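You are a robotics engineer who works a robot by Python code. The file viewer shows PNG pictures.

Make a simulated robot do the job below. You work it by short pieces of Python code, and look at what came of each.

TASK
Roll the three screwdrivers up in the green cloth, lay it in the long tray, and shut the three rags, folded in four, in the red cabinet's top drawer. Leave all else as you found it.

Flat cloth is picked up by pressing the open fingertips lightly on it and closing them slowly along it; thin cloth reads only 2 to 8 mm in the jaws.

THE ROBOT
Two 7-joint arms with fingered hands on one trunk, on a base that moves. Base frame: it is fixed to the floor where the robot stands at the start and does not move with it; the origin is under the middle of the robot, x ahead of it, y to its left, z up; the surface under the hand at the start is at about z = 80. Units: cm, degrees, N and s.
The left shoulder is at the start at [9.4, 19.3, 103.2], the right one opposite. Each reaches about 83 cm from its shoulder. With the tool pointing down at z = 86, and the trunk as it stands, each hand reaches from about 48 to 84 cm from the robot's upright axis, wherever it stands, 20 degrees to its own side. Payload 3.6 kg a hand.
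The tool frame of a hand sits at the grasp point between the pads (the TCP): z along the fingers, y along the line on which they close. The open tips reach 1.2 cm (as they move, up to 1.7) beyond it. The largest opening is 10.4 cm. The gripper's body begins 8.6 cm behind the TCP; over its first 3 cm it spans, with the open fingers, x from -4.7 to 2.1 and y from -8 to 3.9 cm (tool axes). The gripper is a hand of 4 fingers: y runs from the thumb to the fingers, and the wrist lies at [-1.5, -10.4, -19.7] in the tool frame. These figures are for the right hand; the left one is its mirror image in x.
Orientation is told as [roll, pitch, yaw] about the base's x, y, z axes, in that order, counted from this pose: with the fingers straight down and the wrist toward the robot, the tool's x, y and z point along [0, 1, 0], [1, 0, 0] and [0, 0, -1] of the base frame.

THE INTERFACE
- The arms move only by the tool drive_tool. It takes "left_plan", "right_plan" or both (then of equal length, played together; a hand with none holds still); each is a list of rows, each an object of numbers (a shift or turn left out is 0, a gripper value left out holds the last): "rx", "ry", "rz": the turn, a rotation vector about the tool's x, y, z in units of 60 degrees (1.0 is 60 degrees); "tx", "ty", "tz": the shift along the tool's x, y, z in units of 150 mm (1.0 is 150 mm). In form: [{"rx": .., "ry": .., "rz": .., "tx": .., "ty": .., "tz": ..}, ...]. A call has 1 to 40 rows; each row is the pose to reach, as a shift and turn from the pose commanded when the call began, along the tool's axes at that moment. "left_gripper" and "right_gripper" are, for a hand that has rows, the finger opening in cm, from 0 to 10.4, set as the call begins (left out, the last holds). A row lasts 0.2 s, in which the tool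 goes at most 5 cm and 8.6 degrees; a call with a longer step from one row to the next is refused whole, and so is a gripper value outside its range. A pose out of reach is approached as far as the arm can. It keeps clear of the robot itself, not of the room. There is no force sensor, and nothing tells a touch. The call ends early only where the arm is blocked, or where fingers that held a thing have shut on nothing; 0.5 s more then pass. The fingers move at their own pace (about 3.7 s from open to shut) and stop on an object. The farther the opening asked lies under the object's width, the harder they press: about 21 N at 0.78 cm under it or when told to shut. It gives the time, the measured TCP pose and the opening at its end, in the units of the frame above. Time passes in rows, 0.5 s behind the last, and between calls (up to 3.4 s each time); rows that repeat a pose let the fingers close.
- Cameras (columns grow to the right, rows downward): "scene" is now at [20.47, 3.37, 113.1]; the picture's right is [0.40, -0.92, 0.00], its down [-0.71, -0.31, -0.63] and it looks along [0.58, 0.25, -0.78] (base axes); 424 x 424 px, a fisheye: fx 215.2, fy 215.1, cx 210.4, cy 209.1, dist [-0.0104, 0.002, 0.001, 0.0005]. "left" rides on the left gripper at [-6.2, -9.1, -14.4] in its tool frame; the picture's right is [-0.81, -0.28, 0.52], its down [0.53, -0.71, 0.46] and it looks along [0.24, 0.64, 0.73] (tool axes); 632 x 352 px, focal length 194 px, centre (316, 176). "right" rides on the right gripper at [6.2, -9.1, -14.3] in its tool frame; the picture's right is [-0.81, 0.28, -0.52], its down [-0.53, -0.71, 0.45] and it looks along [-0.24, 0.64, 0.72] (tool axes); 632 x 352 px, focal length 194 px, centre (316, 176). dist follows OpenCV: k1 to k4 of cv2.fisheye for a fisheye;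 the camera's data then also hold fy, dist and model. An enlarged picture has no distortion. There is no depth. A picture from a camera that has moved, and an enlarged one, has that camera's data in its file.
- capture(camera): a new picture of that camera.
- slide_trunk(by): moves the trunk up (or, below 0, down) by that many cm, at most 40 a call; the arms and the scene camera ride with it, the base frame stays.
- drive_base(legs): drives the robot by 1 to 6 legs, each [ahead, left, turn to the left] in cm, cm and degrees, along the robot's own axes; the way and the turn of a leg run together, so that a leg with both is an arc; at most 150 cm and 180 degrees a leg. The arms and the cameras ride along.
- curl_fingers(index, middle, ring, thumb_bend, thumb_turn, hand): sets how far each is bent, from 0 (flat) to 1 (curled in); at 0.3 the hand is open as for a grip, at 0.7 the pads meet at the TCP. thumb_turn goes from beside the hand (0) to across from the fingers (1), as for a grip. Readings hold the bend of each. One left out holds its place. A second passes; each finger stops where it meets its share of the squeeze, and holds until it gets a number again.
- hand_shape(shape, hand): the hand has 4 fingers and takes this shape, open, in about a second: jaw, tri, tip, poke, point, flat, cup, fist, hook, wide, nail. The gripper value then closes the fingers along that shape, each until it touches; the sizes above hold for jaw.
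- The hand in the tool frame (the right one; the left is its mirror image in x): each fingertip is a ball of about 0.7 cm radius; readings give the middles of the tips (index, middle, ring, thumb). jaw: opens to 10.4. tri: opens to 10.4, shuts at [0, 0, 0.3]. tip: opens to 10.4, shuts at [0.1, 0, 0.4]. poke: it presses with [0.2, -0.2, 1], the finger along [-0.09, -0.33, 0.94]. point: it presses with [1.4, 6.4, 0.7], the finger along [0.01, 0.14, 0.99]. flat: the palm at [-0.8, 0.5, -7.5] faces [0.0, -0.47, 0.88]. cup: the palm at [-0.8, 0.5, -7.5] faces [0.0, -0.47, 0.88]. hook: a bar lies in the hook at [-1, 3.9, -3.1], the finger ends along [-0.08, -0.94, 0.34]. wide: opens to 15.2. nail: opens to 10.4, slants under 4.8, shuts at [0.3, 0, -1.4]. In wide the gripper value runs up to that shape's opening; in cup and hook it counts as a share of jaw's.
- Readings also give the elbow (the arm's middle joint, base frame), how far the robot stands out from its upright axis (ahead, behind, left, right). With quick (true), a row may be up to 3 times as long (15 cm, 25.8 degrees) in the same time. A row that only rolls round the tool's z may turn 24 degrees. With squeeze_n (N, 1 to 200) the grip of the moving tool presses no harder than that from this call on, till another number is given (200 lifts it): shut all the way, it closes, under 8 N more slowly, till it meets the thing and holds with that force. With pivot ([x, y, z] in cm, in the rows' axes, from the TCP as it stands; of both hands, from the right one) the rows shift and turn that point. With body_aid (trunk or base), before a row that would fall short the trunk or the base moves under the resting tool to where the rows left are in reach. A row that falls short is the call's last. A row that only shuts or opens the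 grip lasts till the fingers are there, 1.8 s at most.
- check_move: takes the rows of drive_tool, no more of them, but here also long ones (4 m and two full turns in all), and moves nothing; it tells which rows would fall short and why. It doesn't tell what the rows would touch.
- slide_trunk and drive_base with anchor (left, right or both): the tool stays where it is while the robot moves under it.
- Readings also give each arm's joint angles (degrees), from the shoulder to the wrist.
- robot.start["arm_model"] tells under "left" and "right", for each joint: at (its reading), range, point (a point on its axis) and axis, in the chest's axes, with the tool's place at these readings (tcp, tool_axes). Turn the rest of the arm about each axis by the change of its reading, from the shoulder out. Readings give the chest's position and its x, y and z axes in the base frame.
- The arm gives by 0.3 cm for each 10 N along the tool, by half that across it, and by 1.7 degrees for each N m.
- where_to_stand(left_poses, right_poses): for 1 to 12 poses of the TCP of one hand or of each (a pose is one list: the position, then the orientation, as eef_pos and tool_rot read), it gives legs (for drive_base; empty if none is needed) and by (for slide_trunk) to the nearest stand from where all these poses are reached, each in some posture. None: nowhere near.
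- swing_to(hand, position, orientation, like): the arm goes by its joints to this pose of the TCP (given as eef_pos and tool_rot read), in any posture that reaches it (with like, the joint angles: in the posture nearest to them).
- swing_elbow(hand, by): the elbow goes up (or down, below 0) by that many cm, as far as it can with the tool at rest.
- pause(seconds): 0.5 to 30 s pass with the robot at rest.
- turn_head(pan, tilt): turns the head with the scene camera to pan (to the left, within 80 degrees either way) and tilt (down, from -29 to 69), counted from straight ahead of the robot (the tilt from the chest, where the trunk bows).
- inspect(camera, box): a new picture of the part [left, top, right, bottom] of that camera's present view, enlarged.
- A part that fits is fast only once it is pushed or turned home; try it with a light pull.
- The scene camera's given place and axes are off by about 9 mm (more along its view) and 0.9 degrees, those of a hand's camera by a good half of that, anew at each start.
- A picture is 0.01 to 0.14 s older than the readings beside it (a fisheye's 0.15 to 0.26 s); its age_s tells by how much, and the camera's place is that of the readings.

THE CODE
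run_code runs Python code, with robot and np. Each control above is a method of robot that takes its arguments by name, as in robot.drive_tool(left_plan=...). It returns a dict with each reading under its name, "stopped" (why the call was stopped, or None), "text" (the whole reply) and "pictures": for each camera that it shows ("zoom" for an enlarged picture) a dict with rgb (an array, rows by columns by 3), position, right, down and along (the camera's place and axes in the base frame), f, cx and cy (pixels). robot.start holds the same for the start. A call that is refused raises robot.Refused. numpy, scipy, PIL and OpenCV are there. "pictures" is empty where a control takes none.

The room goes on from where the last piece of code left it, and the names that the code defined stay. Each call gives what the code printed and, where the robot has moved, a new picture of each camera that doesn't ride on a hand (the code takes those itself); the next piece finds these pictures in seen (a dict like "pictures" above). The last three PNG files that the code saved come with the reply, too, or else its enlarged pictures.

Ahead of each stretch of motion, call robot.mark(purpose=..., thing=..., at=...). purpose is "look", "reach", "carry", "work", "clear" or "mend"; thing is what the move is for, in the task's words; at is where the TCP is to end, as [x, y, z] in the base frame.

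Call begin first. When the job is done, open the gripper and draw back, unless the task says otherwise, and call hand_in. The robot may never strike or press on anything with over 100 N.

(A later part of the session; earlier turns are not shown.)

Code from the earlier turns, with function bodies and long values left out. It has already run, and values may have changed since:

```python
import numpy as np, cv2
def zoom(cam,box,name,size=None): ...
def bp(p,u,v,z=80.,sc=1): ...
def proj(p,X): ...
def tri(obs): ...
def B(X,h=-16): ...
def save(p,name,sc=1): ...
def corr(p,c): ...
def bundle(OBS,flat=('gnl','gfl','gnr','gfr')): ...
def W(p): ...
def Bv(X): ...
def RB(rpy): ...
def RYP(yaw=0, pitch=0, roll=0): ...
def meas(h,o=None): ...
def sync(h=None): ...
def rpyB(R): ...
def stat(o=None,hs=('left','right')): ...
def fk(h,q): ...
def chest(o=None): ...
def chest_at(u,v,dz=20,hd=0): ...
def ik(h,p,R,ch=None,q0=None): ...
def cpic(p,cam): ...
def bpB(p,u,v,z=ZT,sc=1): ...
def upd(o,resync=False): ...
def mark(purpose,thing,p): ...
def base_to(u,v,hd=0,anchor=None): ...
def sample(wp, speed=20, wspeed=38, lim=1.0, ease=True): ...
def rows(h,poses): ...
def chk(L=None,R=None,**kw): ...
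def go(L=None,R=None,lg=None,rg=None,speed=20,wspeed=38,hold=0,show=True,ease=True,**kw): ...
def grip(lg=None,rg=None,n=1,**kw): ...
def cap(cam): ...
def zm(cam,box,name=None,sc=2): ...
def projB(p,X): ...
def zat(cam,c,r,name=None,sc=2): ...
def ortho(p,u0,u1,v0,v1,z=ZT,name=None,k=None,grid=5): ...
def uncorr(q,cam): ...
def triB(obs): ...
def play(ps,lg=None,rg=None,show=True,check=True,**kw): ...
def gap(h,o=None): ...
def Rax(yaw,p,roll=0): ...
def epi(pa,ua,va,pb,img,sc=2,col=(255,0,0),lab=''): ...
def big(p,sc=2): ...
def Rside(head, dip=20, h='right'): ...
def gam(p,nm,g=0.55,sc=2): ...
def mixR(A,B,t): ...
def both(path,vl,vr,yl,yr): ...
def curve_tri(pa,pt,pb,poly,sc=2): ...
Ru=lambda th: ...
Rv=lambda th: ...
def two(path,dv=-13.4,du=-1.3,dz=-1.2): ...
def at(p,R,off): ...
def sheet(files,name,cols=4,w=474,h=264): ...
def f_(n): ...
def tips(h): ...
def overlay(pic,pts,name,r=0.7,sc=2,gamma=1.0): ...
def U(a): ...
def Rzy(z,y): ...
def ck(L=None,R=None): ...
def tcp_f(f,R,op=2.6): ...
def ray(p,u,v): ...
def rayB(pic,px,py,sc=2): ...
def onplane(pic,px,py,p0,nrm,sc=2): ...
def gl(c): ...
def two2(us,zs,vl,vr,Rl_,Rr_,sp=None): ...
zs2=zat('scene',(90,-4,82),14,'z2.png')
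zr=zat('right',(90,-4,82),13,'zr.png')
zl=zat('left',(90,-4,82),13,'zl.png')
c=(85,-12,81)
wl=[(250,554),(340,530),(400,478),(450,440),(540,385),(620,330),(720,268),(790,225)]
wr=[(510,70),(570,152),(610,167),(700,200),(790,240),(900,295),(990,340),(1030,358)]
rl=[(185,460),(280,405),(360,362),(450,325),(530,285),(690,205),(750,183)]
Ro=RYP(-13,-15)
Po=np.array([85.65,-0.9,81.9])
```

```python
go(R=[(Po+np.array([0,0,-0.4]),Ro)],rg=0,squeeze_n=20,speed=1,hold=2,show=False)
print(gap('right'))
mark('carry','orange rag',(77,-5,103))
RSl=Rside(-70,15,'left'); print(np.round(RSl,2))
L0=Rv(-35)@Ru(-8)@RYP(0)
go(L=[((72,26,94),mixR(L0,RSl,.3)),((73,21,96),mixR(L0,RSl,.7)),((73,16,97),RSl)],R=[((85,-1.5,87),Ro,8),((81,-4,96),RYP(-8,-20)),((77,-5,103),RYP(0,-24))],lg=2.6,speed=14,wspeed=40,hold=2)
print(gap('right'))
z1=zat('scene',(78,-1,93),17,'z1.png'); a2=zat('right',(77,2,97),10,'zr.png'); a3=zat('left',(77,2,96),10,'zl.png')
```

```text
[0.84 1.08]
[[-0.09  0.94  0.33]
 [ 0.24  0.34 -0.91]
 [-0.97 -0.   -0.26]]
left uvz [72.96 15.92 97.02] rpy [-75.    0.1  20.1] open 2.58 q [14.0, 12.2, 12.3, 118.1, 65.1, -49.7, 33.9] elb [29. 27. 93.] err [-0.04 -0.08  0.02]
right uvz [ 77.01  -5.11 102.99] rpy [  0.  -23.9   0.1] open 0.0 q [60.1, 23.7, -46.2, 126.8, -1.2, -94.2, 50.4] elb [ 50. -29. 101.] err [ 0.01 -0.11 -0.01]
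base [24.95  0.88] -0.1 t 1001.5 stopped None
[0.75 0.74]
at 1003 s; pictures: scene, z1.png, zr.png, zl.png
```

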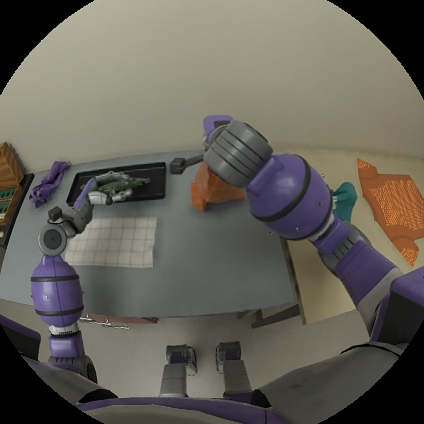

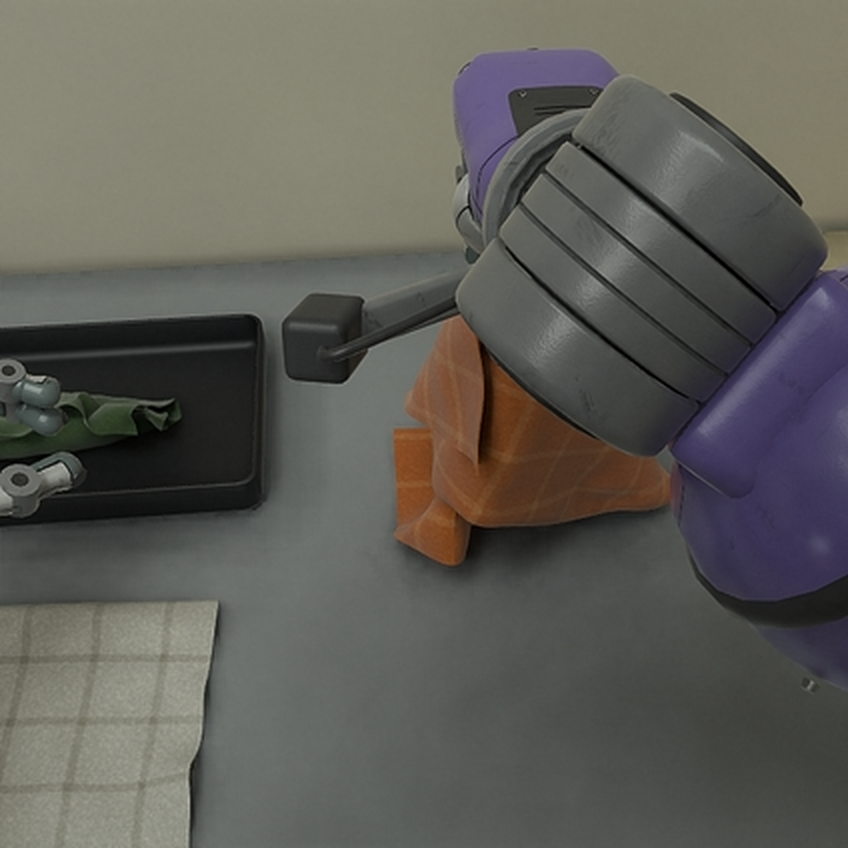

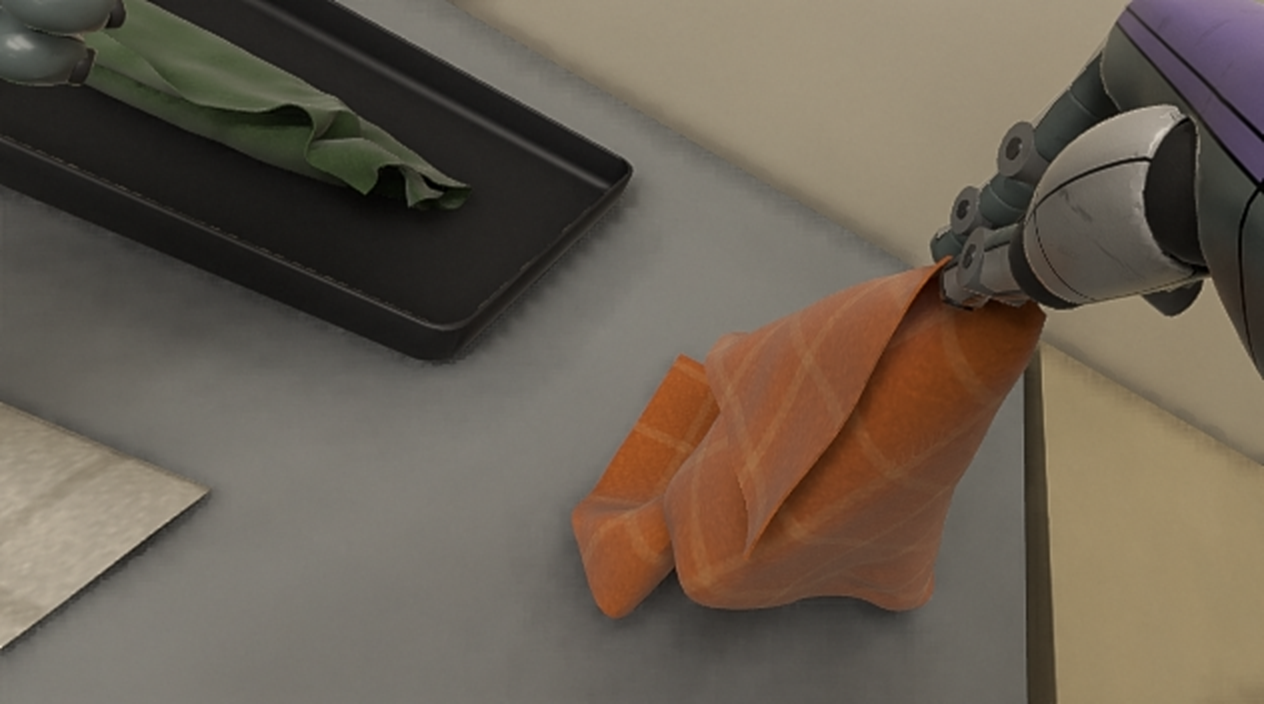

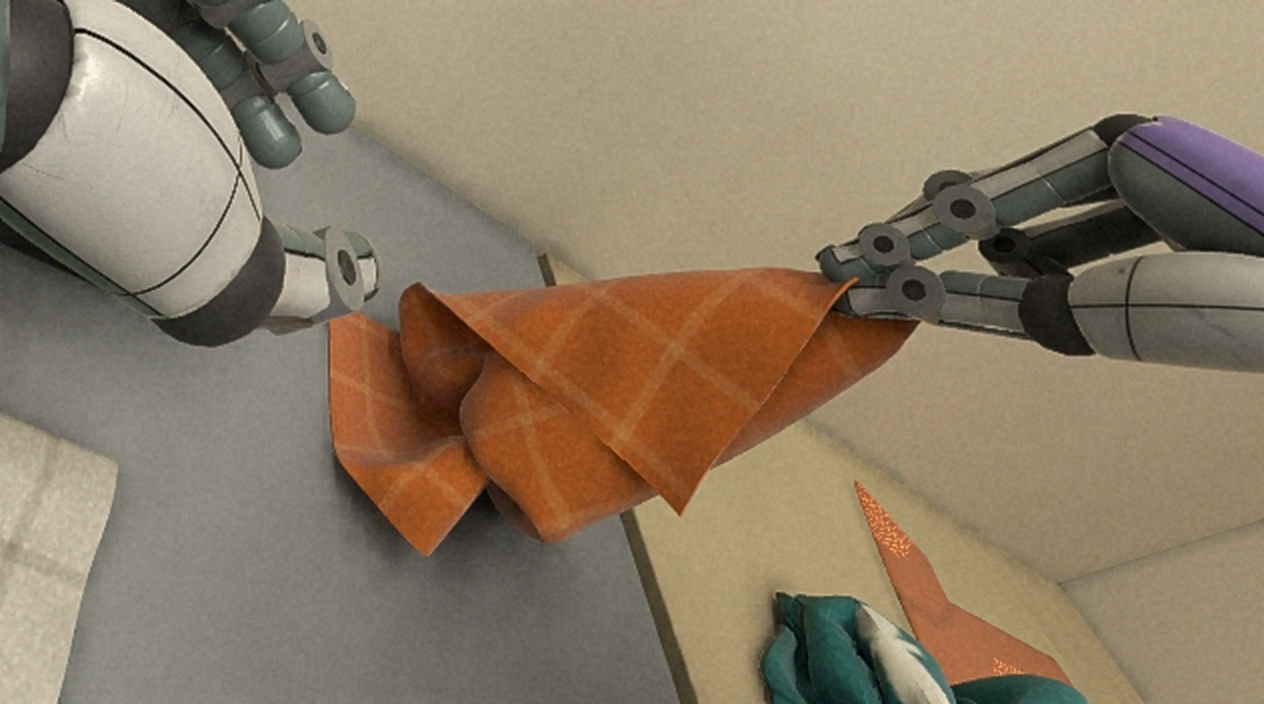

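```python
A_,e=triB([(z1,478,465,2),(a2,748,553,2),(a3,680,515,2)]); print('A',A_,e)
print('x1',triB([(a2,752,478,2),(a3,620,440,2)]),'x2',triB([(a2,805,368,2),(a3,675,347,2)]))
e1l=[(680,515),(720,455),(770,395),(820,325),(855,280)]
for p in [(790,495),(840,430),(890,340)]: print('e1',curve_tri(a2,p,a3,e1l))
e2l=[(680,515),(620,455),(540,387),(470,322),(420,285)]
for p in [(742,490),(725,430),(705,365)]: print('e2',curve_tri(a2,p,a3,e2l))
print('body',triB([(a2,700,580,2),(a3,553,535,2)]))
print('D',triB([(z1,456,567,2),(a2,612,617,2),(a3,428,555,2)]))
```

```text
A [72.05 -3.52 93.82] [0.28, 0.11, 0.18]
x1 (array([74.73, -3.06, 92.61]), [0.1, 0.1]) x2 (array([76.52, -2.51, 96.29]), [0.18, 0.18])
e1 (array([72.97, -3.71, 95.34]), 0.01)
e1 (array([74.03, -3.95, 97.32]), 0.01)
e1 (array([ 75.2 ,  -3.69, 100.13]), 0.02)
e2 (array([74.17, -2.93, 92.57]), 0.0)
e2 (array([76.74, -1.8 , 91.06]), 0.01)
e2 (array([79.93, -0.1 , 89.44]), 0.02)
body (array([73.22, -3.68, 88.29]), [0.15, 0.15])
D (array([73.75, -2.28, 82.87]), [0.15, 0.08, 0.09])
at 1003 s; pictures: none, as the robot has not moved
```

```python
RSl2=Rside(-25,8,'left'); Rr1=RYP(-30,-20)
Lw=[((69,8,97),mixR(RSl,RSl2,.6)),((67.5,2.5,96),RSl2)]; Rw_=[((78,-4,104),RYP(-18,-22)),((79,-3,104),Rr1)]
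ck(L=Lw+[((76,0,95.5),RSl2)],R=Rw_+[Rw_[-1]])
mark('reach','orange rag',(67.5,2.5,96))
go(L=Lw,R=Rw_,speed=12,hold=2)
z1=zat('scene',(76,0,94),10,'z1.png'); a2=zat('right',(76,0,95),7,'zr.png'); a3=zat('left',(76,0,95),7,'zl.png')
```

```text
10 rows: left hand would fall short: row 6, 10 (row 6: the arm would meet the robot's body; short by 0.8 cm and 2.0 degrees; another posture of the arm reaches the last pose; with body_aid the robot looks for a place from which the rows are in reach)
left hand would fall short: row 7 (row 7: the arm would meet the robot's body; short by 1.6 cm and 5.0 degrees; another posture of the arm reaches the last pose; with body_aid the robot looks for a place from which the rows are in reach)
left fingertips at the last pose, as now bent (base frame): [[67.2, -15.1, 96.8], [67.0, -14.9, 95.0], [60.7, -13.0, 94.3], [64.4, -18.0, 95.9]]
right fingertips at the last pose, as now bent (base frame): [[75.9, -24.3, 103.7], [74.7, -25.6, 103.5], [71.4, -24.6, 110.1], [75.0, -24.3, 103.4]]
Traceback (most recent call last):
  File "code303", line 5, in <module>
    go(L=Lw,R=Rw_,speed=12,hold=2)
    ~~^^^^^^^^^^^^^^^^^^^^^^^^^^^^
  File "code11", line 69, in go
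    return play(ps,lg,rg,show,**kw)
  File "code28", line 7, in play
    if 'fall short' in t or 'every row is in reach' not in t: print(t); raise RuntimeError('check failed, nothing moved')
                                                                        ^^^^^^^^^^^^^^^^^^^^^^^^^^^^^^^^^^^^^^^^^^^^^^^^^
RuntimeError: check failed, nothing moved
at 1007 s; pictures: scene
```

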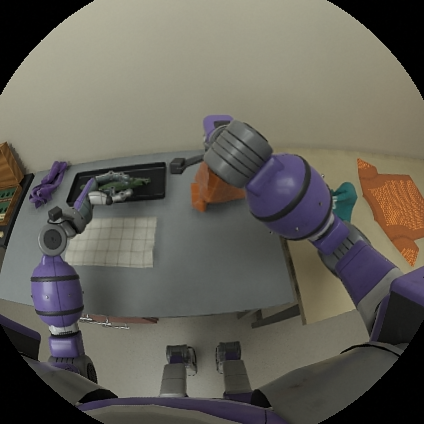

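```python
RSl2=Rside(-33,10,'left'); Rr1=RYP(-40,-22)
Lw=[((70,15,99),mixR(RSl,RSl2,.6)),((68.5,12.5,101),RSl2)]; Rw_=[((78,-1,107.5),RYP(-22,-23)),((78.5,4,109),Rr1)]
ck(L=Lw+[((76.5,8,100.5),RSl2)],R=Rw_+[Rw_[-1]])
```

```text
9 rows: left hand would fall short: row 8, 9 (row 8: the arm would meet the other arm; short by 2.2 cm and 0.0 degrees; another posture of the arm reaches the last pose; with body_aid the robot looks for a place from which the rows are in reach)
at 1011 s; pictures: scene
```

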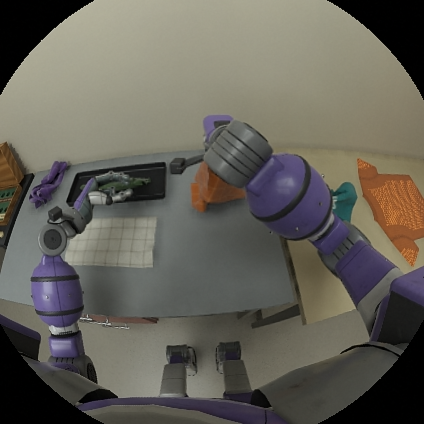

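```python
for yawr,pit,rol,hd,dip in [(-40,-8,0,-33,0),(-40,-10,20,-33,5),(-30,-10,20,-33,5),(-30,-15,30,-30,10),(-20,-15,20,-30,5)]:
    Rr1=Ru(rol)@RYP(yawr,pit); RSl2=Rside(hd,dip,'left')
    Lw=[((70,15,99),mixR(RSl,RSl2,.6)),((68.5,12.5,101),RSl2),((76.5,7.5,100.5),RSl2)]; Rw_=[((78,-1,107.5),mixR(RYP(0,-24),Rr1,.5)),((78.5,4,109),Rr1),((78.5,4,109),Rr1)]
    print(yawr,pit,rol,hd,dip); ck(L=Lw,R=Rw_)
```

```text
-40 -8 0 -33 0
10 rows: every row is in reach
-40 -10 20 -33 5
10 rows: every row is in reach
-30 -10 20 -33 5
10 rows: every row is in reach
-30 -15 30 -30 10
10 rows: every row is in reach
-20 -15 20 -30 5
9 rows: every row is in reach
at 1015 s; pictures: scene
```

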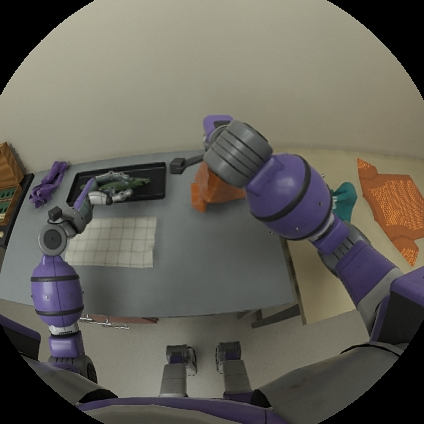

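```python
Rr1=Ru(20)@RYP(-40,-10); RSl2=Rside(-33,5,'left')
Lw=[((70,15,99),mixR(RSl,RSl2,.6)),((68.5,12.5,101),RSl2)]; Rw_=[((78,-1,107.5),mixR(RYP(0,-24),Rr1,.5)),((78.5,4,109),Rr1)]
mark('reach','orange rag',(68.5,12.5,101))
go(L=Lw,R=Rw_,speed=12,hold=2)
z1=zat('scene',(76,7,100),10,'z1.png'); a2=zat('right',(76,7,101),7,'zr.png'); a3=zat('left',(76,7,101),7,'zl.png')
print(gap('right'))
```

```text
left uvz [ 68.5   12.52 101.03] rpy [-85.   -0.2  57.2] open 2.58 q [-1.6, 11.3, -19.6, 136.8, -48.8, -36.7, 133.6] elb [20. 25. 94.] err [0.   0.02 0.03]
right uvz [ 78.45   3.87 109.  ] rpy [ 15.1   3.3 -40.9] open 0.0 q [127.5, 13.7, -98.7, 97.6, 68.7, -91.8, 129.7] elb [ 60. -23. 131.] err [-0.05 -0.13  0.  ]
base [24.95  0.88] -0.1 t 1021.4 stopped None
[0.75 0.66]
at 1023 s; pictures: scene, z1.png, zr.png, zl.png
```

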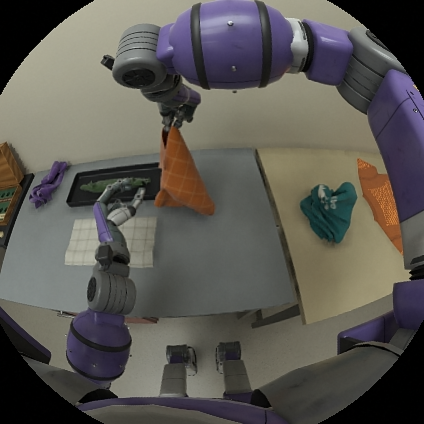

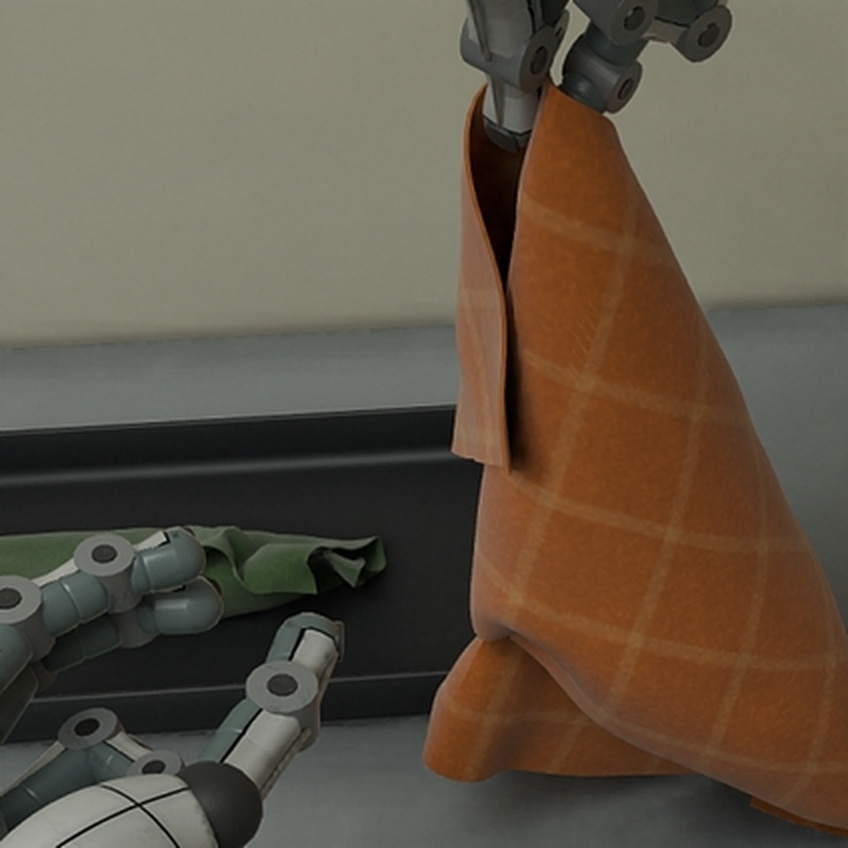

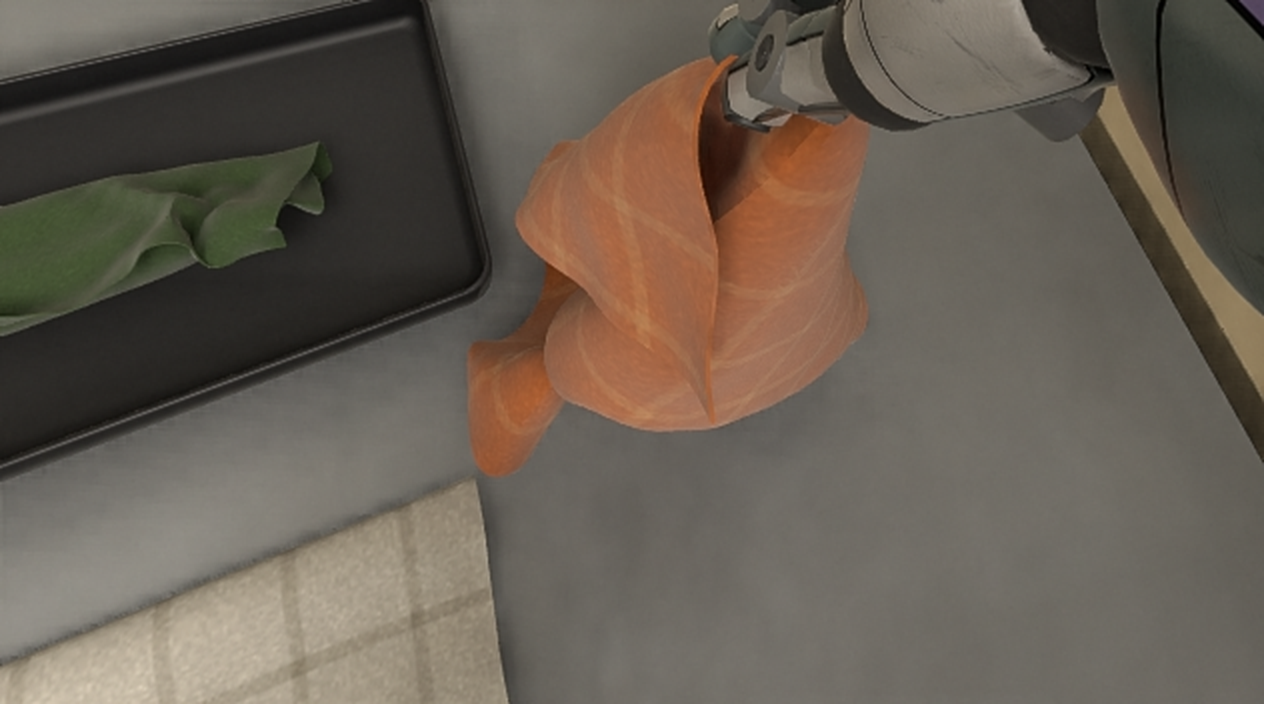

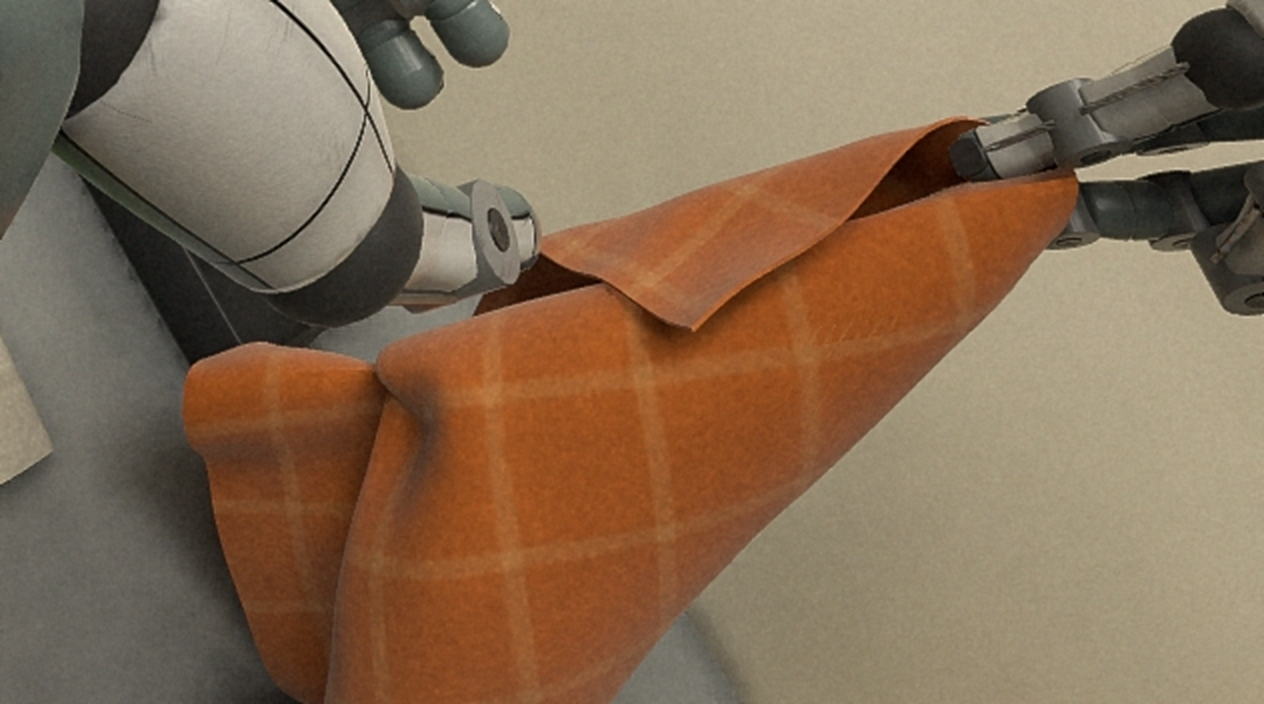

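```python
A_,e=triB([(z1,508,473,2),(a2,712,421,2),(a3,692,330,2)]); print('A',A_,e)
e1l=[(692,330),(740,288),(800,255),(850,218),(890,170),(925,135)]
for p in [(714,340),(718,270),(700,170)]: print('e1',curve_tri(a2,p,a3,e1l))
e2l=[(692,330),(660,320),(630,300),(600,280),(560,265),(540,252)]
for p in [(690,385),(660,345),(625,325),(580,285)]: print('e2',curve_tri(a2,p,a3,e2l))
print('x',triB([(a2,645,325,2),(a3,648,280,2)]),triB([(a2,620,198,2),(a3,742,190,2)]))
print('body',triB([(z1,588,383,2),(a3,808,352,2)]),triB([(z1,548,505,2),(a3,645,378,2)]))
```

```text
A [ 72.87   5.89 101.21] [0.06, 0.16, 0.15]
e1 (array([ 74.53,   5.26, 100.6 ]), 0.01)
e1 (array([ 75.83,   5.21, 103.05]), 0.0)
e1 (array([ 78.55,   4.43, 101.68]), 0.0)
e2 (array([ 73.8 ,   6.12, 100.26]), 0.0)
e2 (array([74.99,  6.4 , 99.52]), 0.01)
e2 (array([75.85,  7.02, 98.78]), 0.0)
e2 (array([77.46,  7.69, 97.3 ]), 0.01)
x (array([75.55,  6.64, 99.99]), [0.07, 0.07]) (array([ 78.26,   6.85, 102.86]), [0.05, 0.05])
body (array([ 74.68,   3.53, 102.71]), [0.02, 0.02]) (array([73.56,  5.09, 99.27]), [0.02, 0.02])
at 1023 s; pictures: none, as the robot has not moved
```

```python
for hd in (-15,-22):
    RS3=Rside(hd,3,'left'); ck(L=[((71.3,6.8,101.1),mixR(RSl2,RS3,.6)),((75,6.2,101.0),RS3)])
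```

```text
4 rows: every row is in reach
4 rows: every row is in reach
at 1024 s; pictures: scene
```

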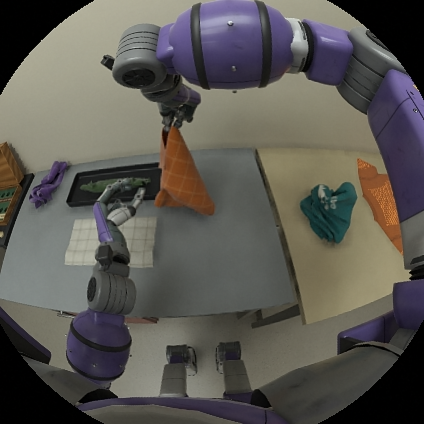

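```python
RS3=Rside(-15,3,'left')
mark('reach','orange rag',(74.6,6.4,101))
go(L=[((70.8,6.9,101.1),mixR(RSl2,RS3,.7)),((72.6,6.3,101.1),RS3,5),((74.6,6.4,101.0),RS3,3)],lg=2.2,speed=9)
print(tips('left'))
z1=zat('scene',(75,6,101),5,'z1.png'); a2=zat('right',(75,6,101),4.5,'zr.png'); a3=zat('left',(75,6,101),4.5,'zl.png')
```

```text
left uvz [ 74.56   6.37 100.99] rpy [-87.2   0.2  74.8] open 2.2 q [30.6, 11.6, -51.2, 115.4, -68.6, -80.1, 156.5] elb [37. 24. 93.] err [-0.04 -0.03 -0.01]
base [24.95  0.88] -0.1 t 1026.8 stopped None
[[ 75.52   8.09 101.93]
 [ 75.38   8.   100.11]
 [ 68.99   7.11  98.7 ]
 [ 74.33   4.42 100.97]]
at 1029 s; pictures: scene, z1.png, zr.png, zl.png
```

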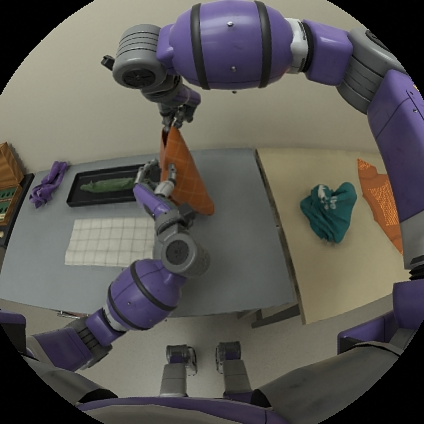

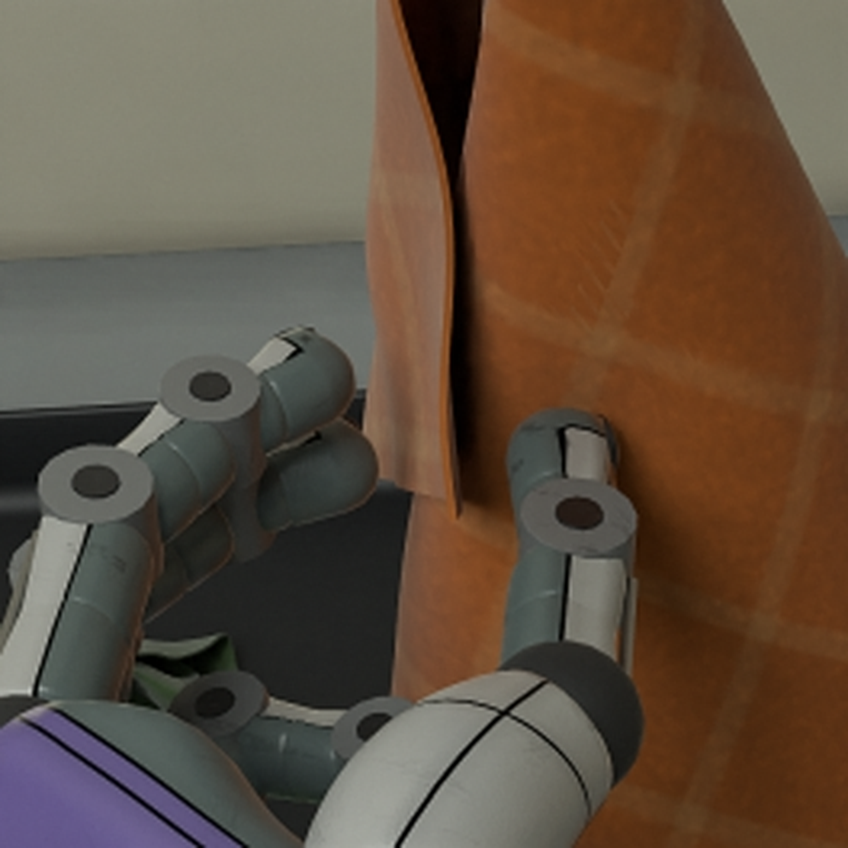

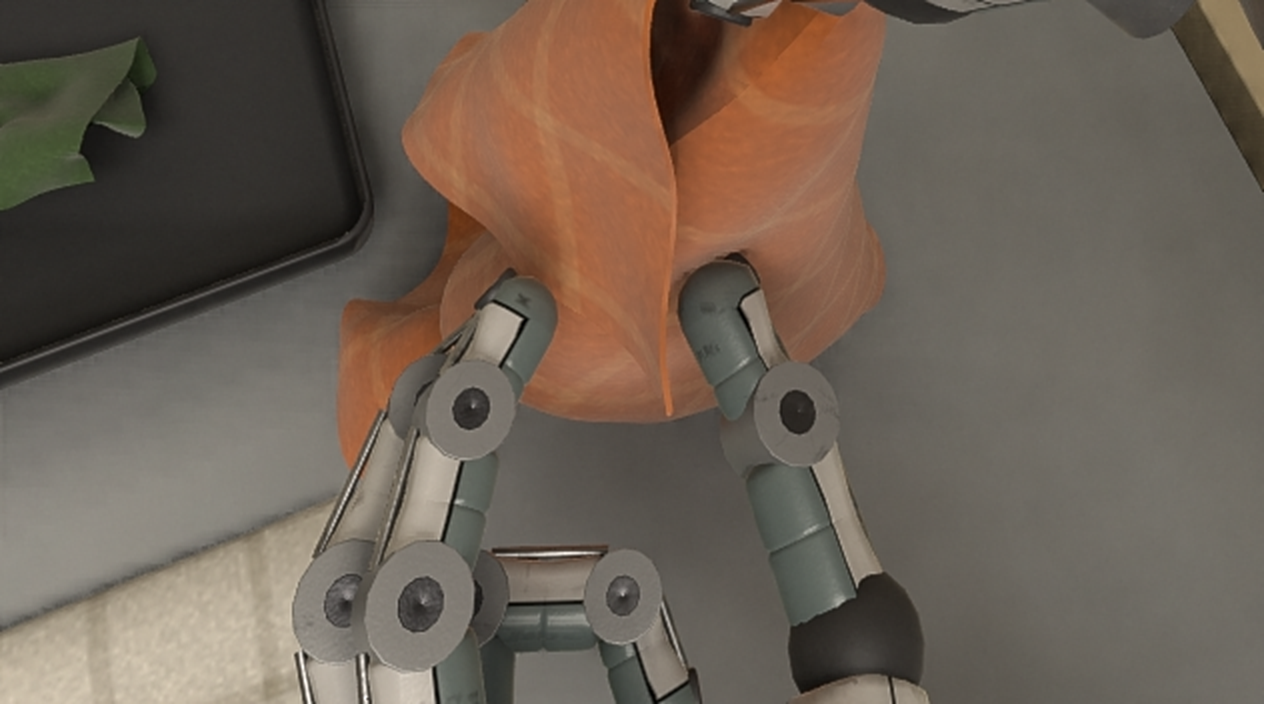

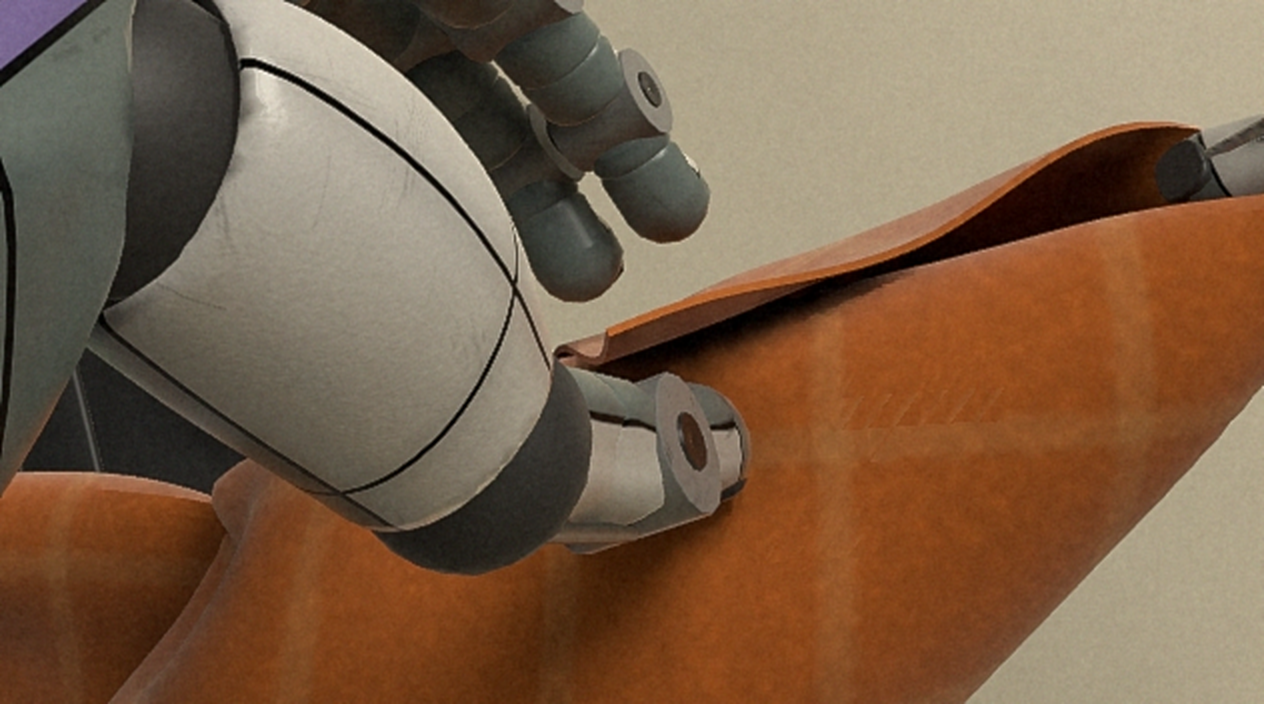

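```python
print(triB([(z1,459,518,2),(a2,670,415,2),(a3,607,333,2)]))
go(L=[((75.1,6.3,101.15),RS3)],lg=0,squeeze_n=20,speed=2,hold=4)
print(gap('left')); print(tips('left'))
z1=zat('scene',(75,6,101),5,'z1.png'); a2=zat('right',(75,6,101),4.5,'zr.png')
```

```text
(array([ 72.99,   5.96, 101.11]), [0.05, 0.12, 0.15])
left uvz [ 75.08   6.3  101.12] rpy [-87.2   0.2  74.9] open 0.0 q [31.3, 11.2, -50.8, 114.8, -68.1, -79.8, 156.3] elb [37. 24. 93.] err [-0.02 -0.   -0.03]
base [24.95  0.88] -0.1 t 1032.3 stopped None
[1.11 0.96]
[[ 75.64   6.5  101.82]
 [ 75.59   6.36 100.11]
 [ 69.02   7.2   98.9 ]
 [ 75.29   5.44 101.06]]
at 1032 s; pictures: scene, z1.png, zr.png
```

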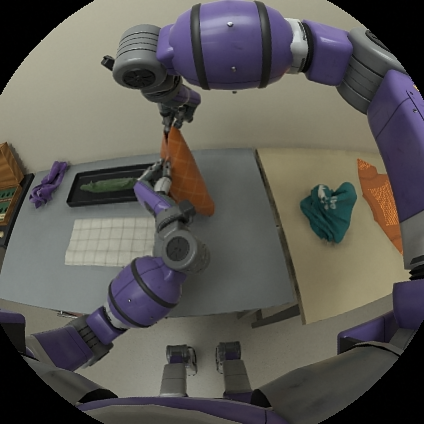

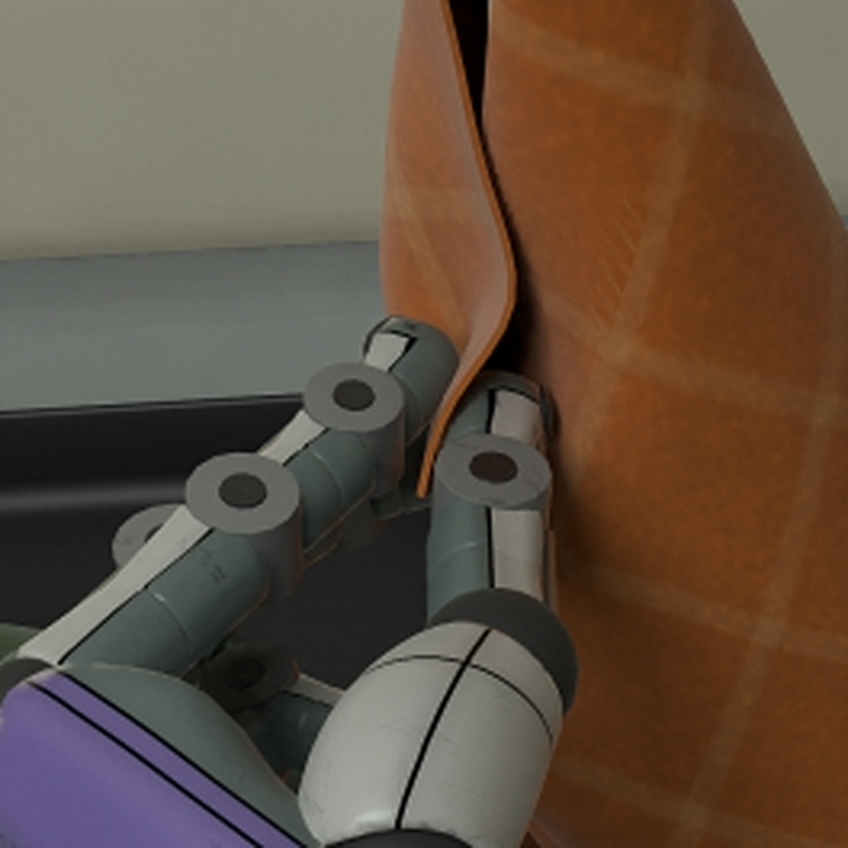

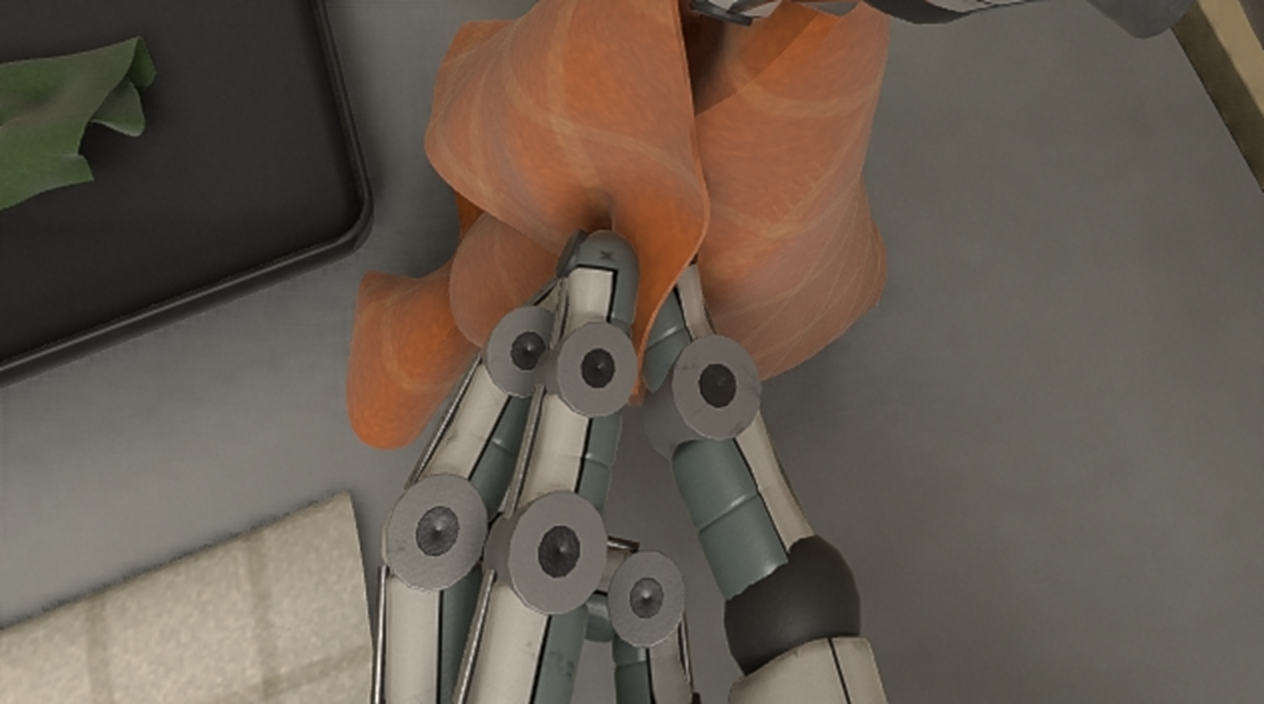

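```python
d=np.array([0,-4,8.]); pL=np.array([75.1,6.3,101.15])+d; pR=np.array([78.5,4,109])+d
RLh=RYP(-35,-40); RS=Rside(85,15,'right')
ck(L=[(pL,RS3)],R=[(pR,Rr1)])
Lw=[(pL,RS3),(pL,RS3),(pL+[0,1,3],mixR(RS3,RLh,.25)),((75,3,117),mixR(RS3,RLh,.65)),((75,2,121),RLh)]
Rw_=[(pR,Rr1),(pR+[1,-3,3],Rr1),((79,-11,118),mixR(Rr1,RS,.25)),((75,-16,111),mixR(Rr1,RS,.65)),((71,-14,103),RS)]
ck(L=Lw,R=Rw_)
```

```text
4 rows: every row is in reach
19 rows: every row is in reach
at 1032 s; pictures: scene
```

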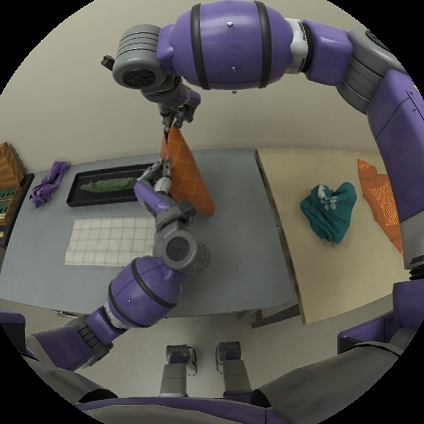

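```python
mark('carry','orange rag',(75,2,121))
go(L=[Lw[0]],R=[Rw_[0]],speed=12,show=False)
grip(rg=2.6,n=2,show=False)
go(L=Lw[1:],R=Rw_[1:],speed=14,hold=3)
print(gap('left'))
z1=zat('scene',(75,0,101),22,'z1.png'); pr=cap('right'); save(pr,'r.png',2)
```

```text
left uvz [ 74.96   1.9  120.97] rpy [  0.3 -39.9 -35. ] open 0.0 q [94.5, 45.4, -55.9, 132.2, 37.0, -61.1, 52.6] elb [ 53.  41. 118.] err [-0.04 -0.1  -0.03]
right uvz [ 70.96 -14.16 102.94] rpy [74.9 -0.2 -5. ] open 2.7 q [110.7, 77.1, -122.0, 117.8, 66.0, 17.2, 86.7] elb [ 39. -48. 121.] err [-0.04 -0.16 -0.06]
base [24.95  0.88] -0.1 t 1040.5 stopped None
[0.36 1.04]
at 1041 s; pictures: scene, z1.png, r.png
```

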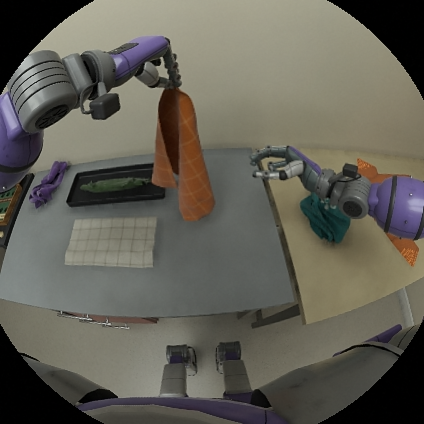

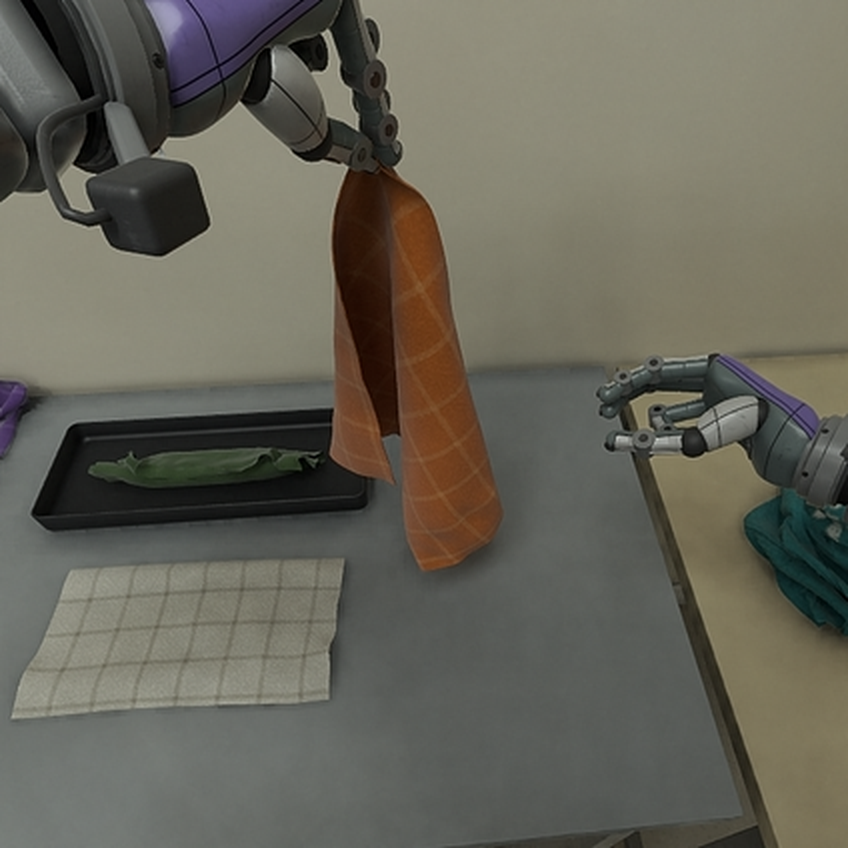

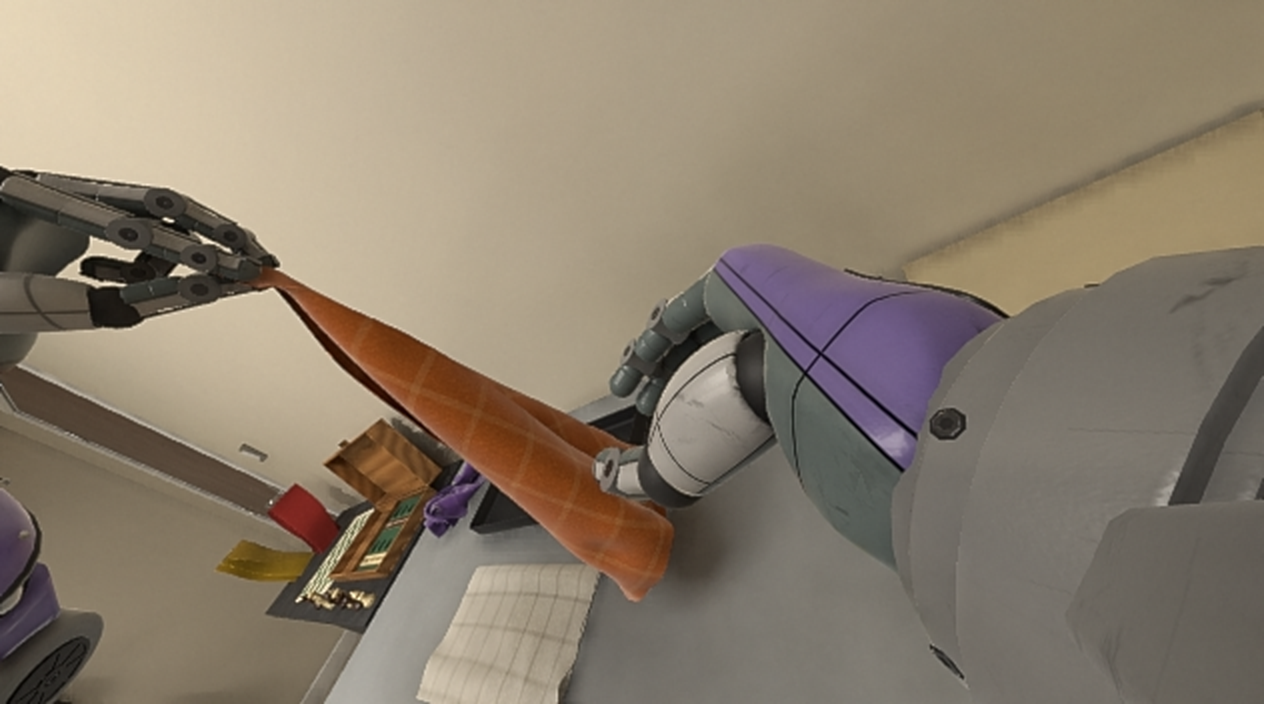

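```python
z1=zat('scene',(73,1,93),10,'z1.png'); gam(z1,'z1.png',0.7)
z2=zat('scene',(74,1,112),9,'z2.png'); gam(z2,'z2.png',0.7)
pl=cap('left'); gam(pl,'l.png',0.8)
```

```text
at 1044 s; pictures: z1.png, z2.png, l.png
```

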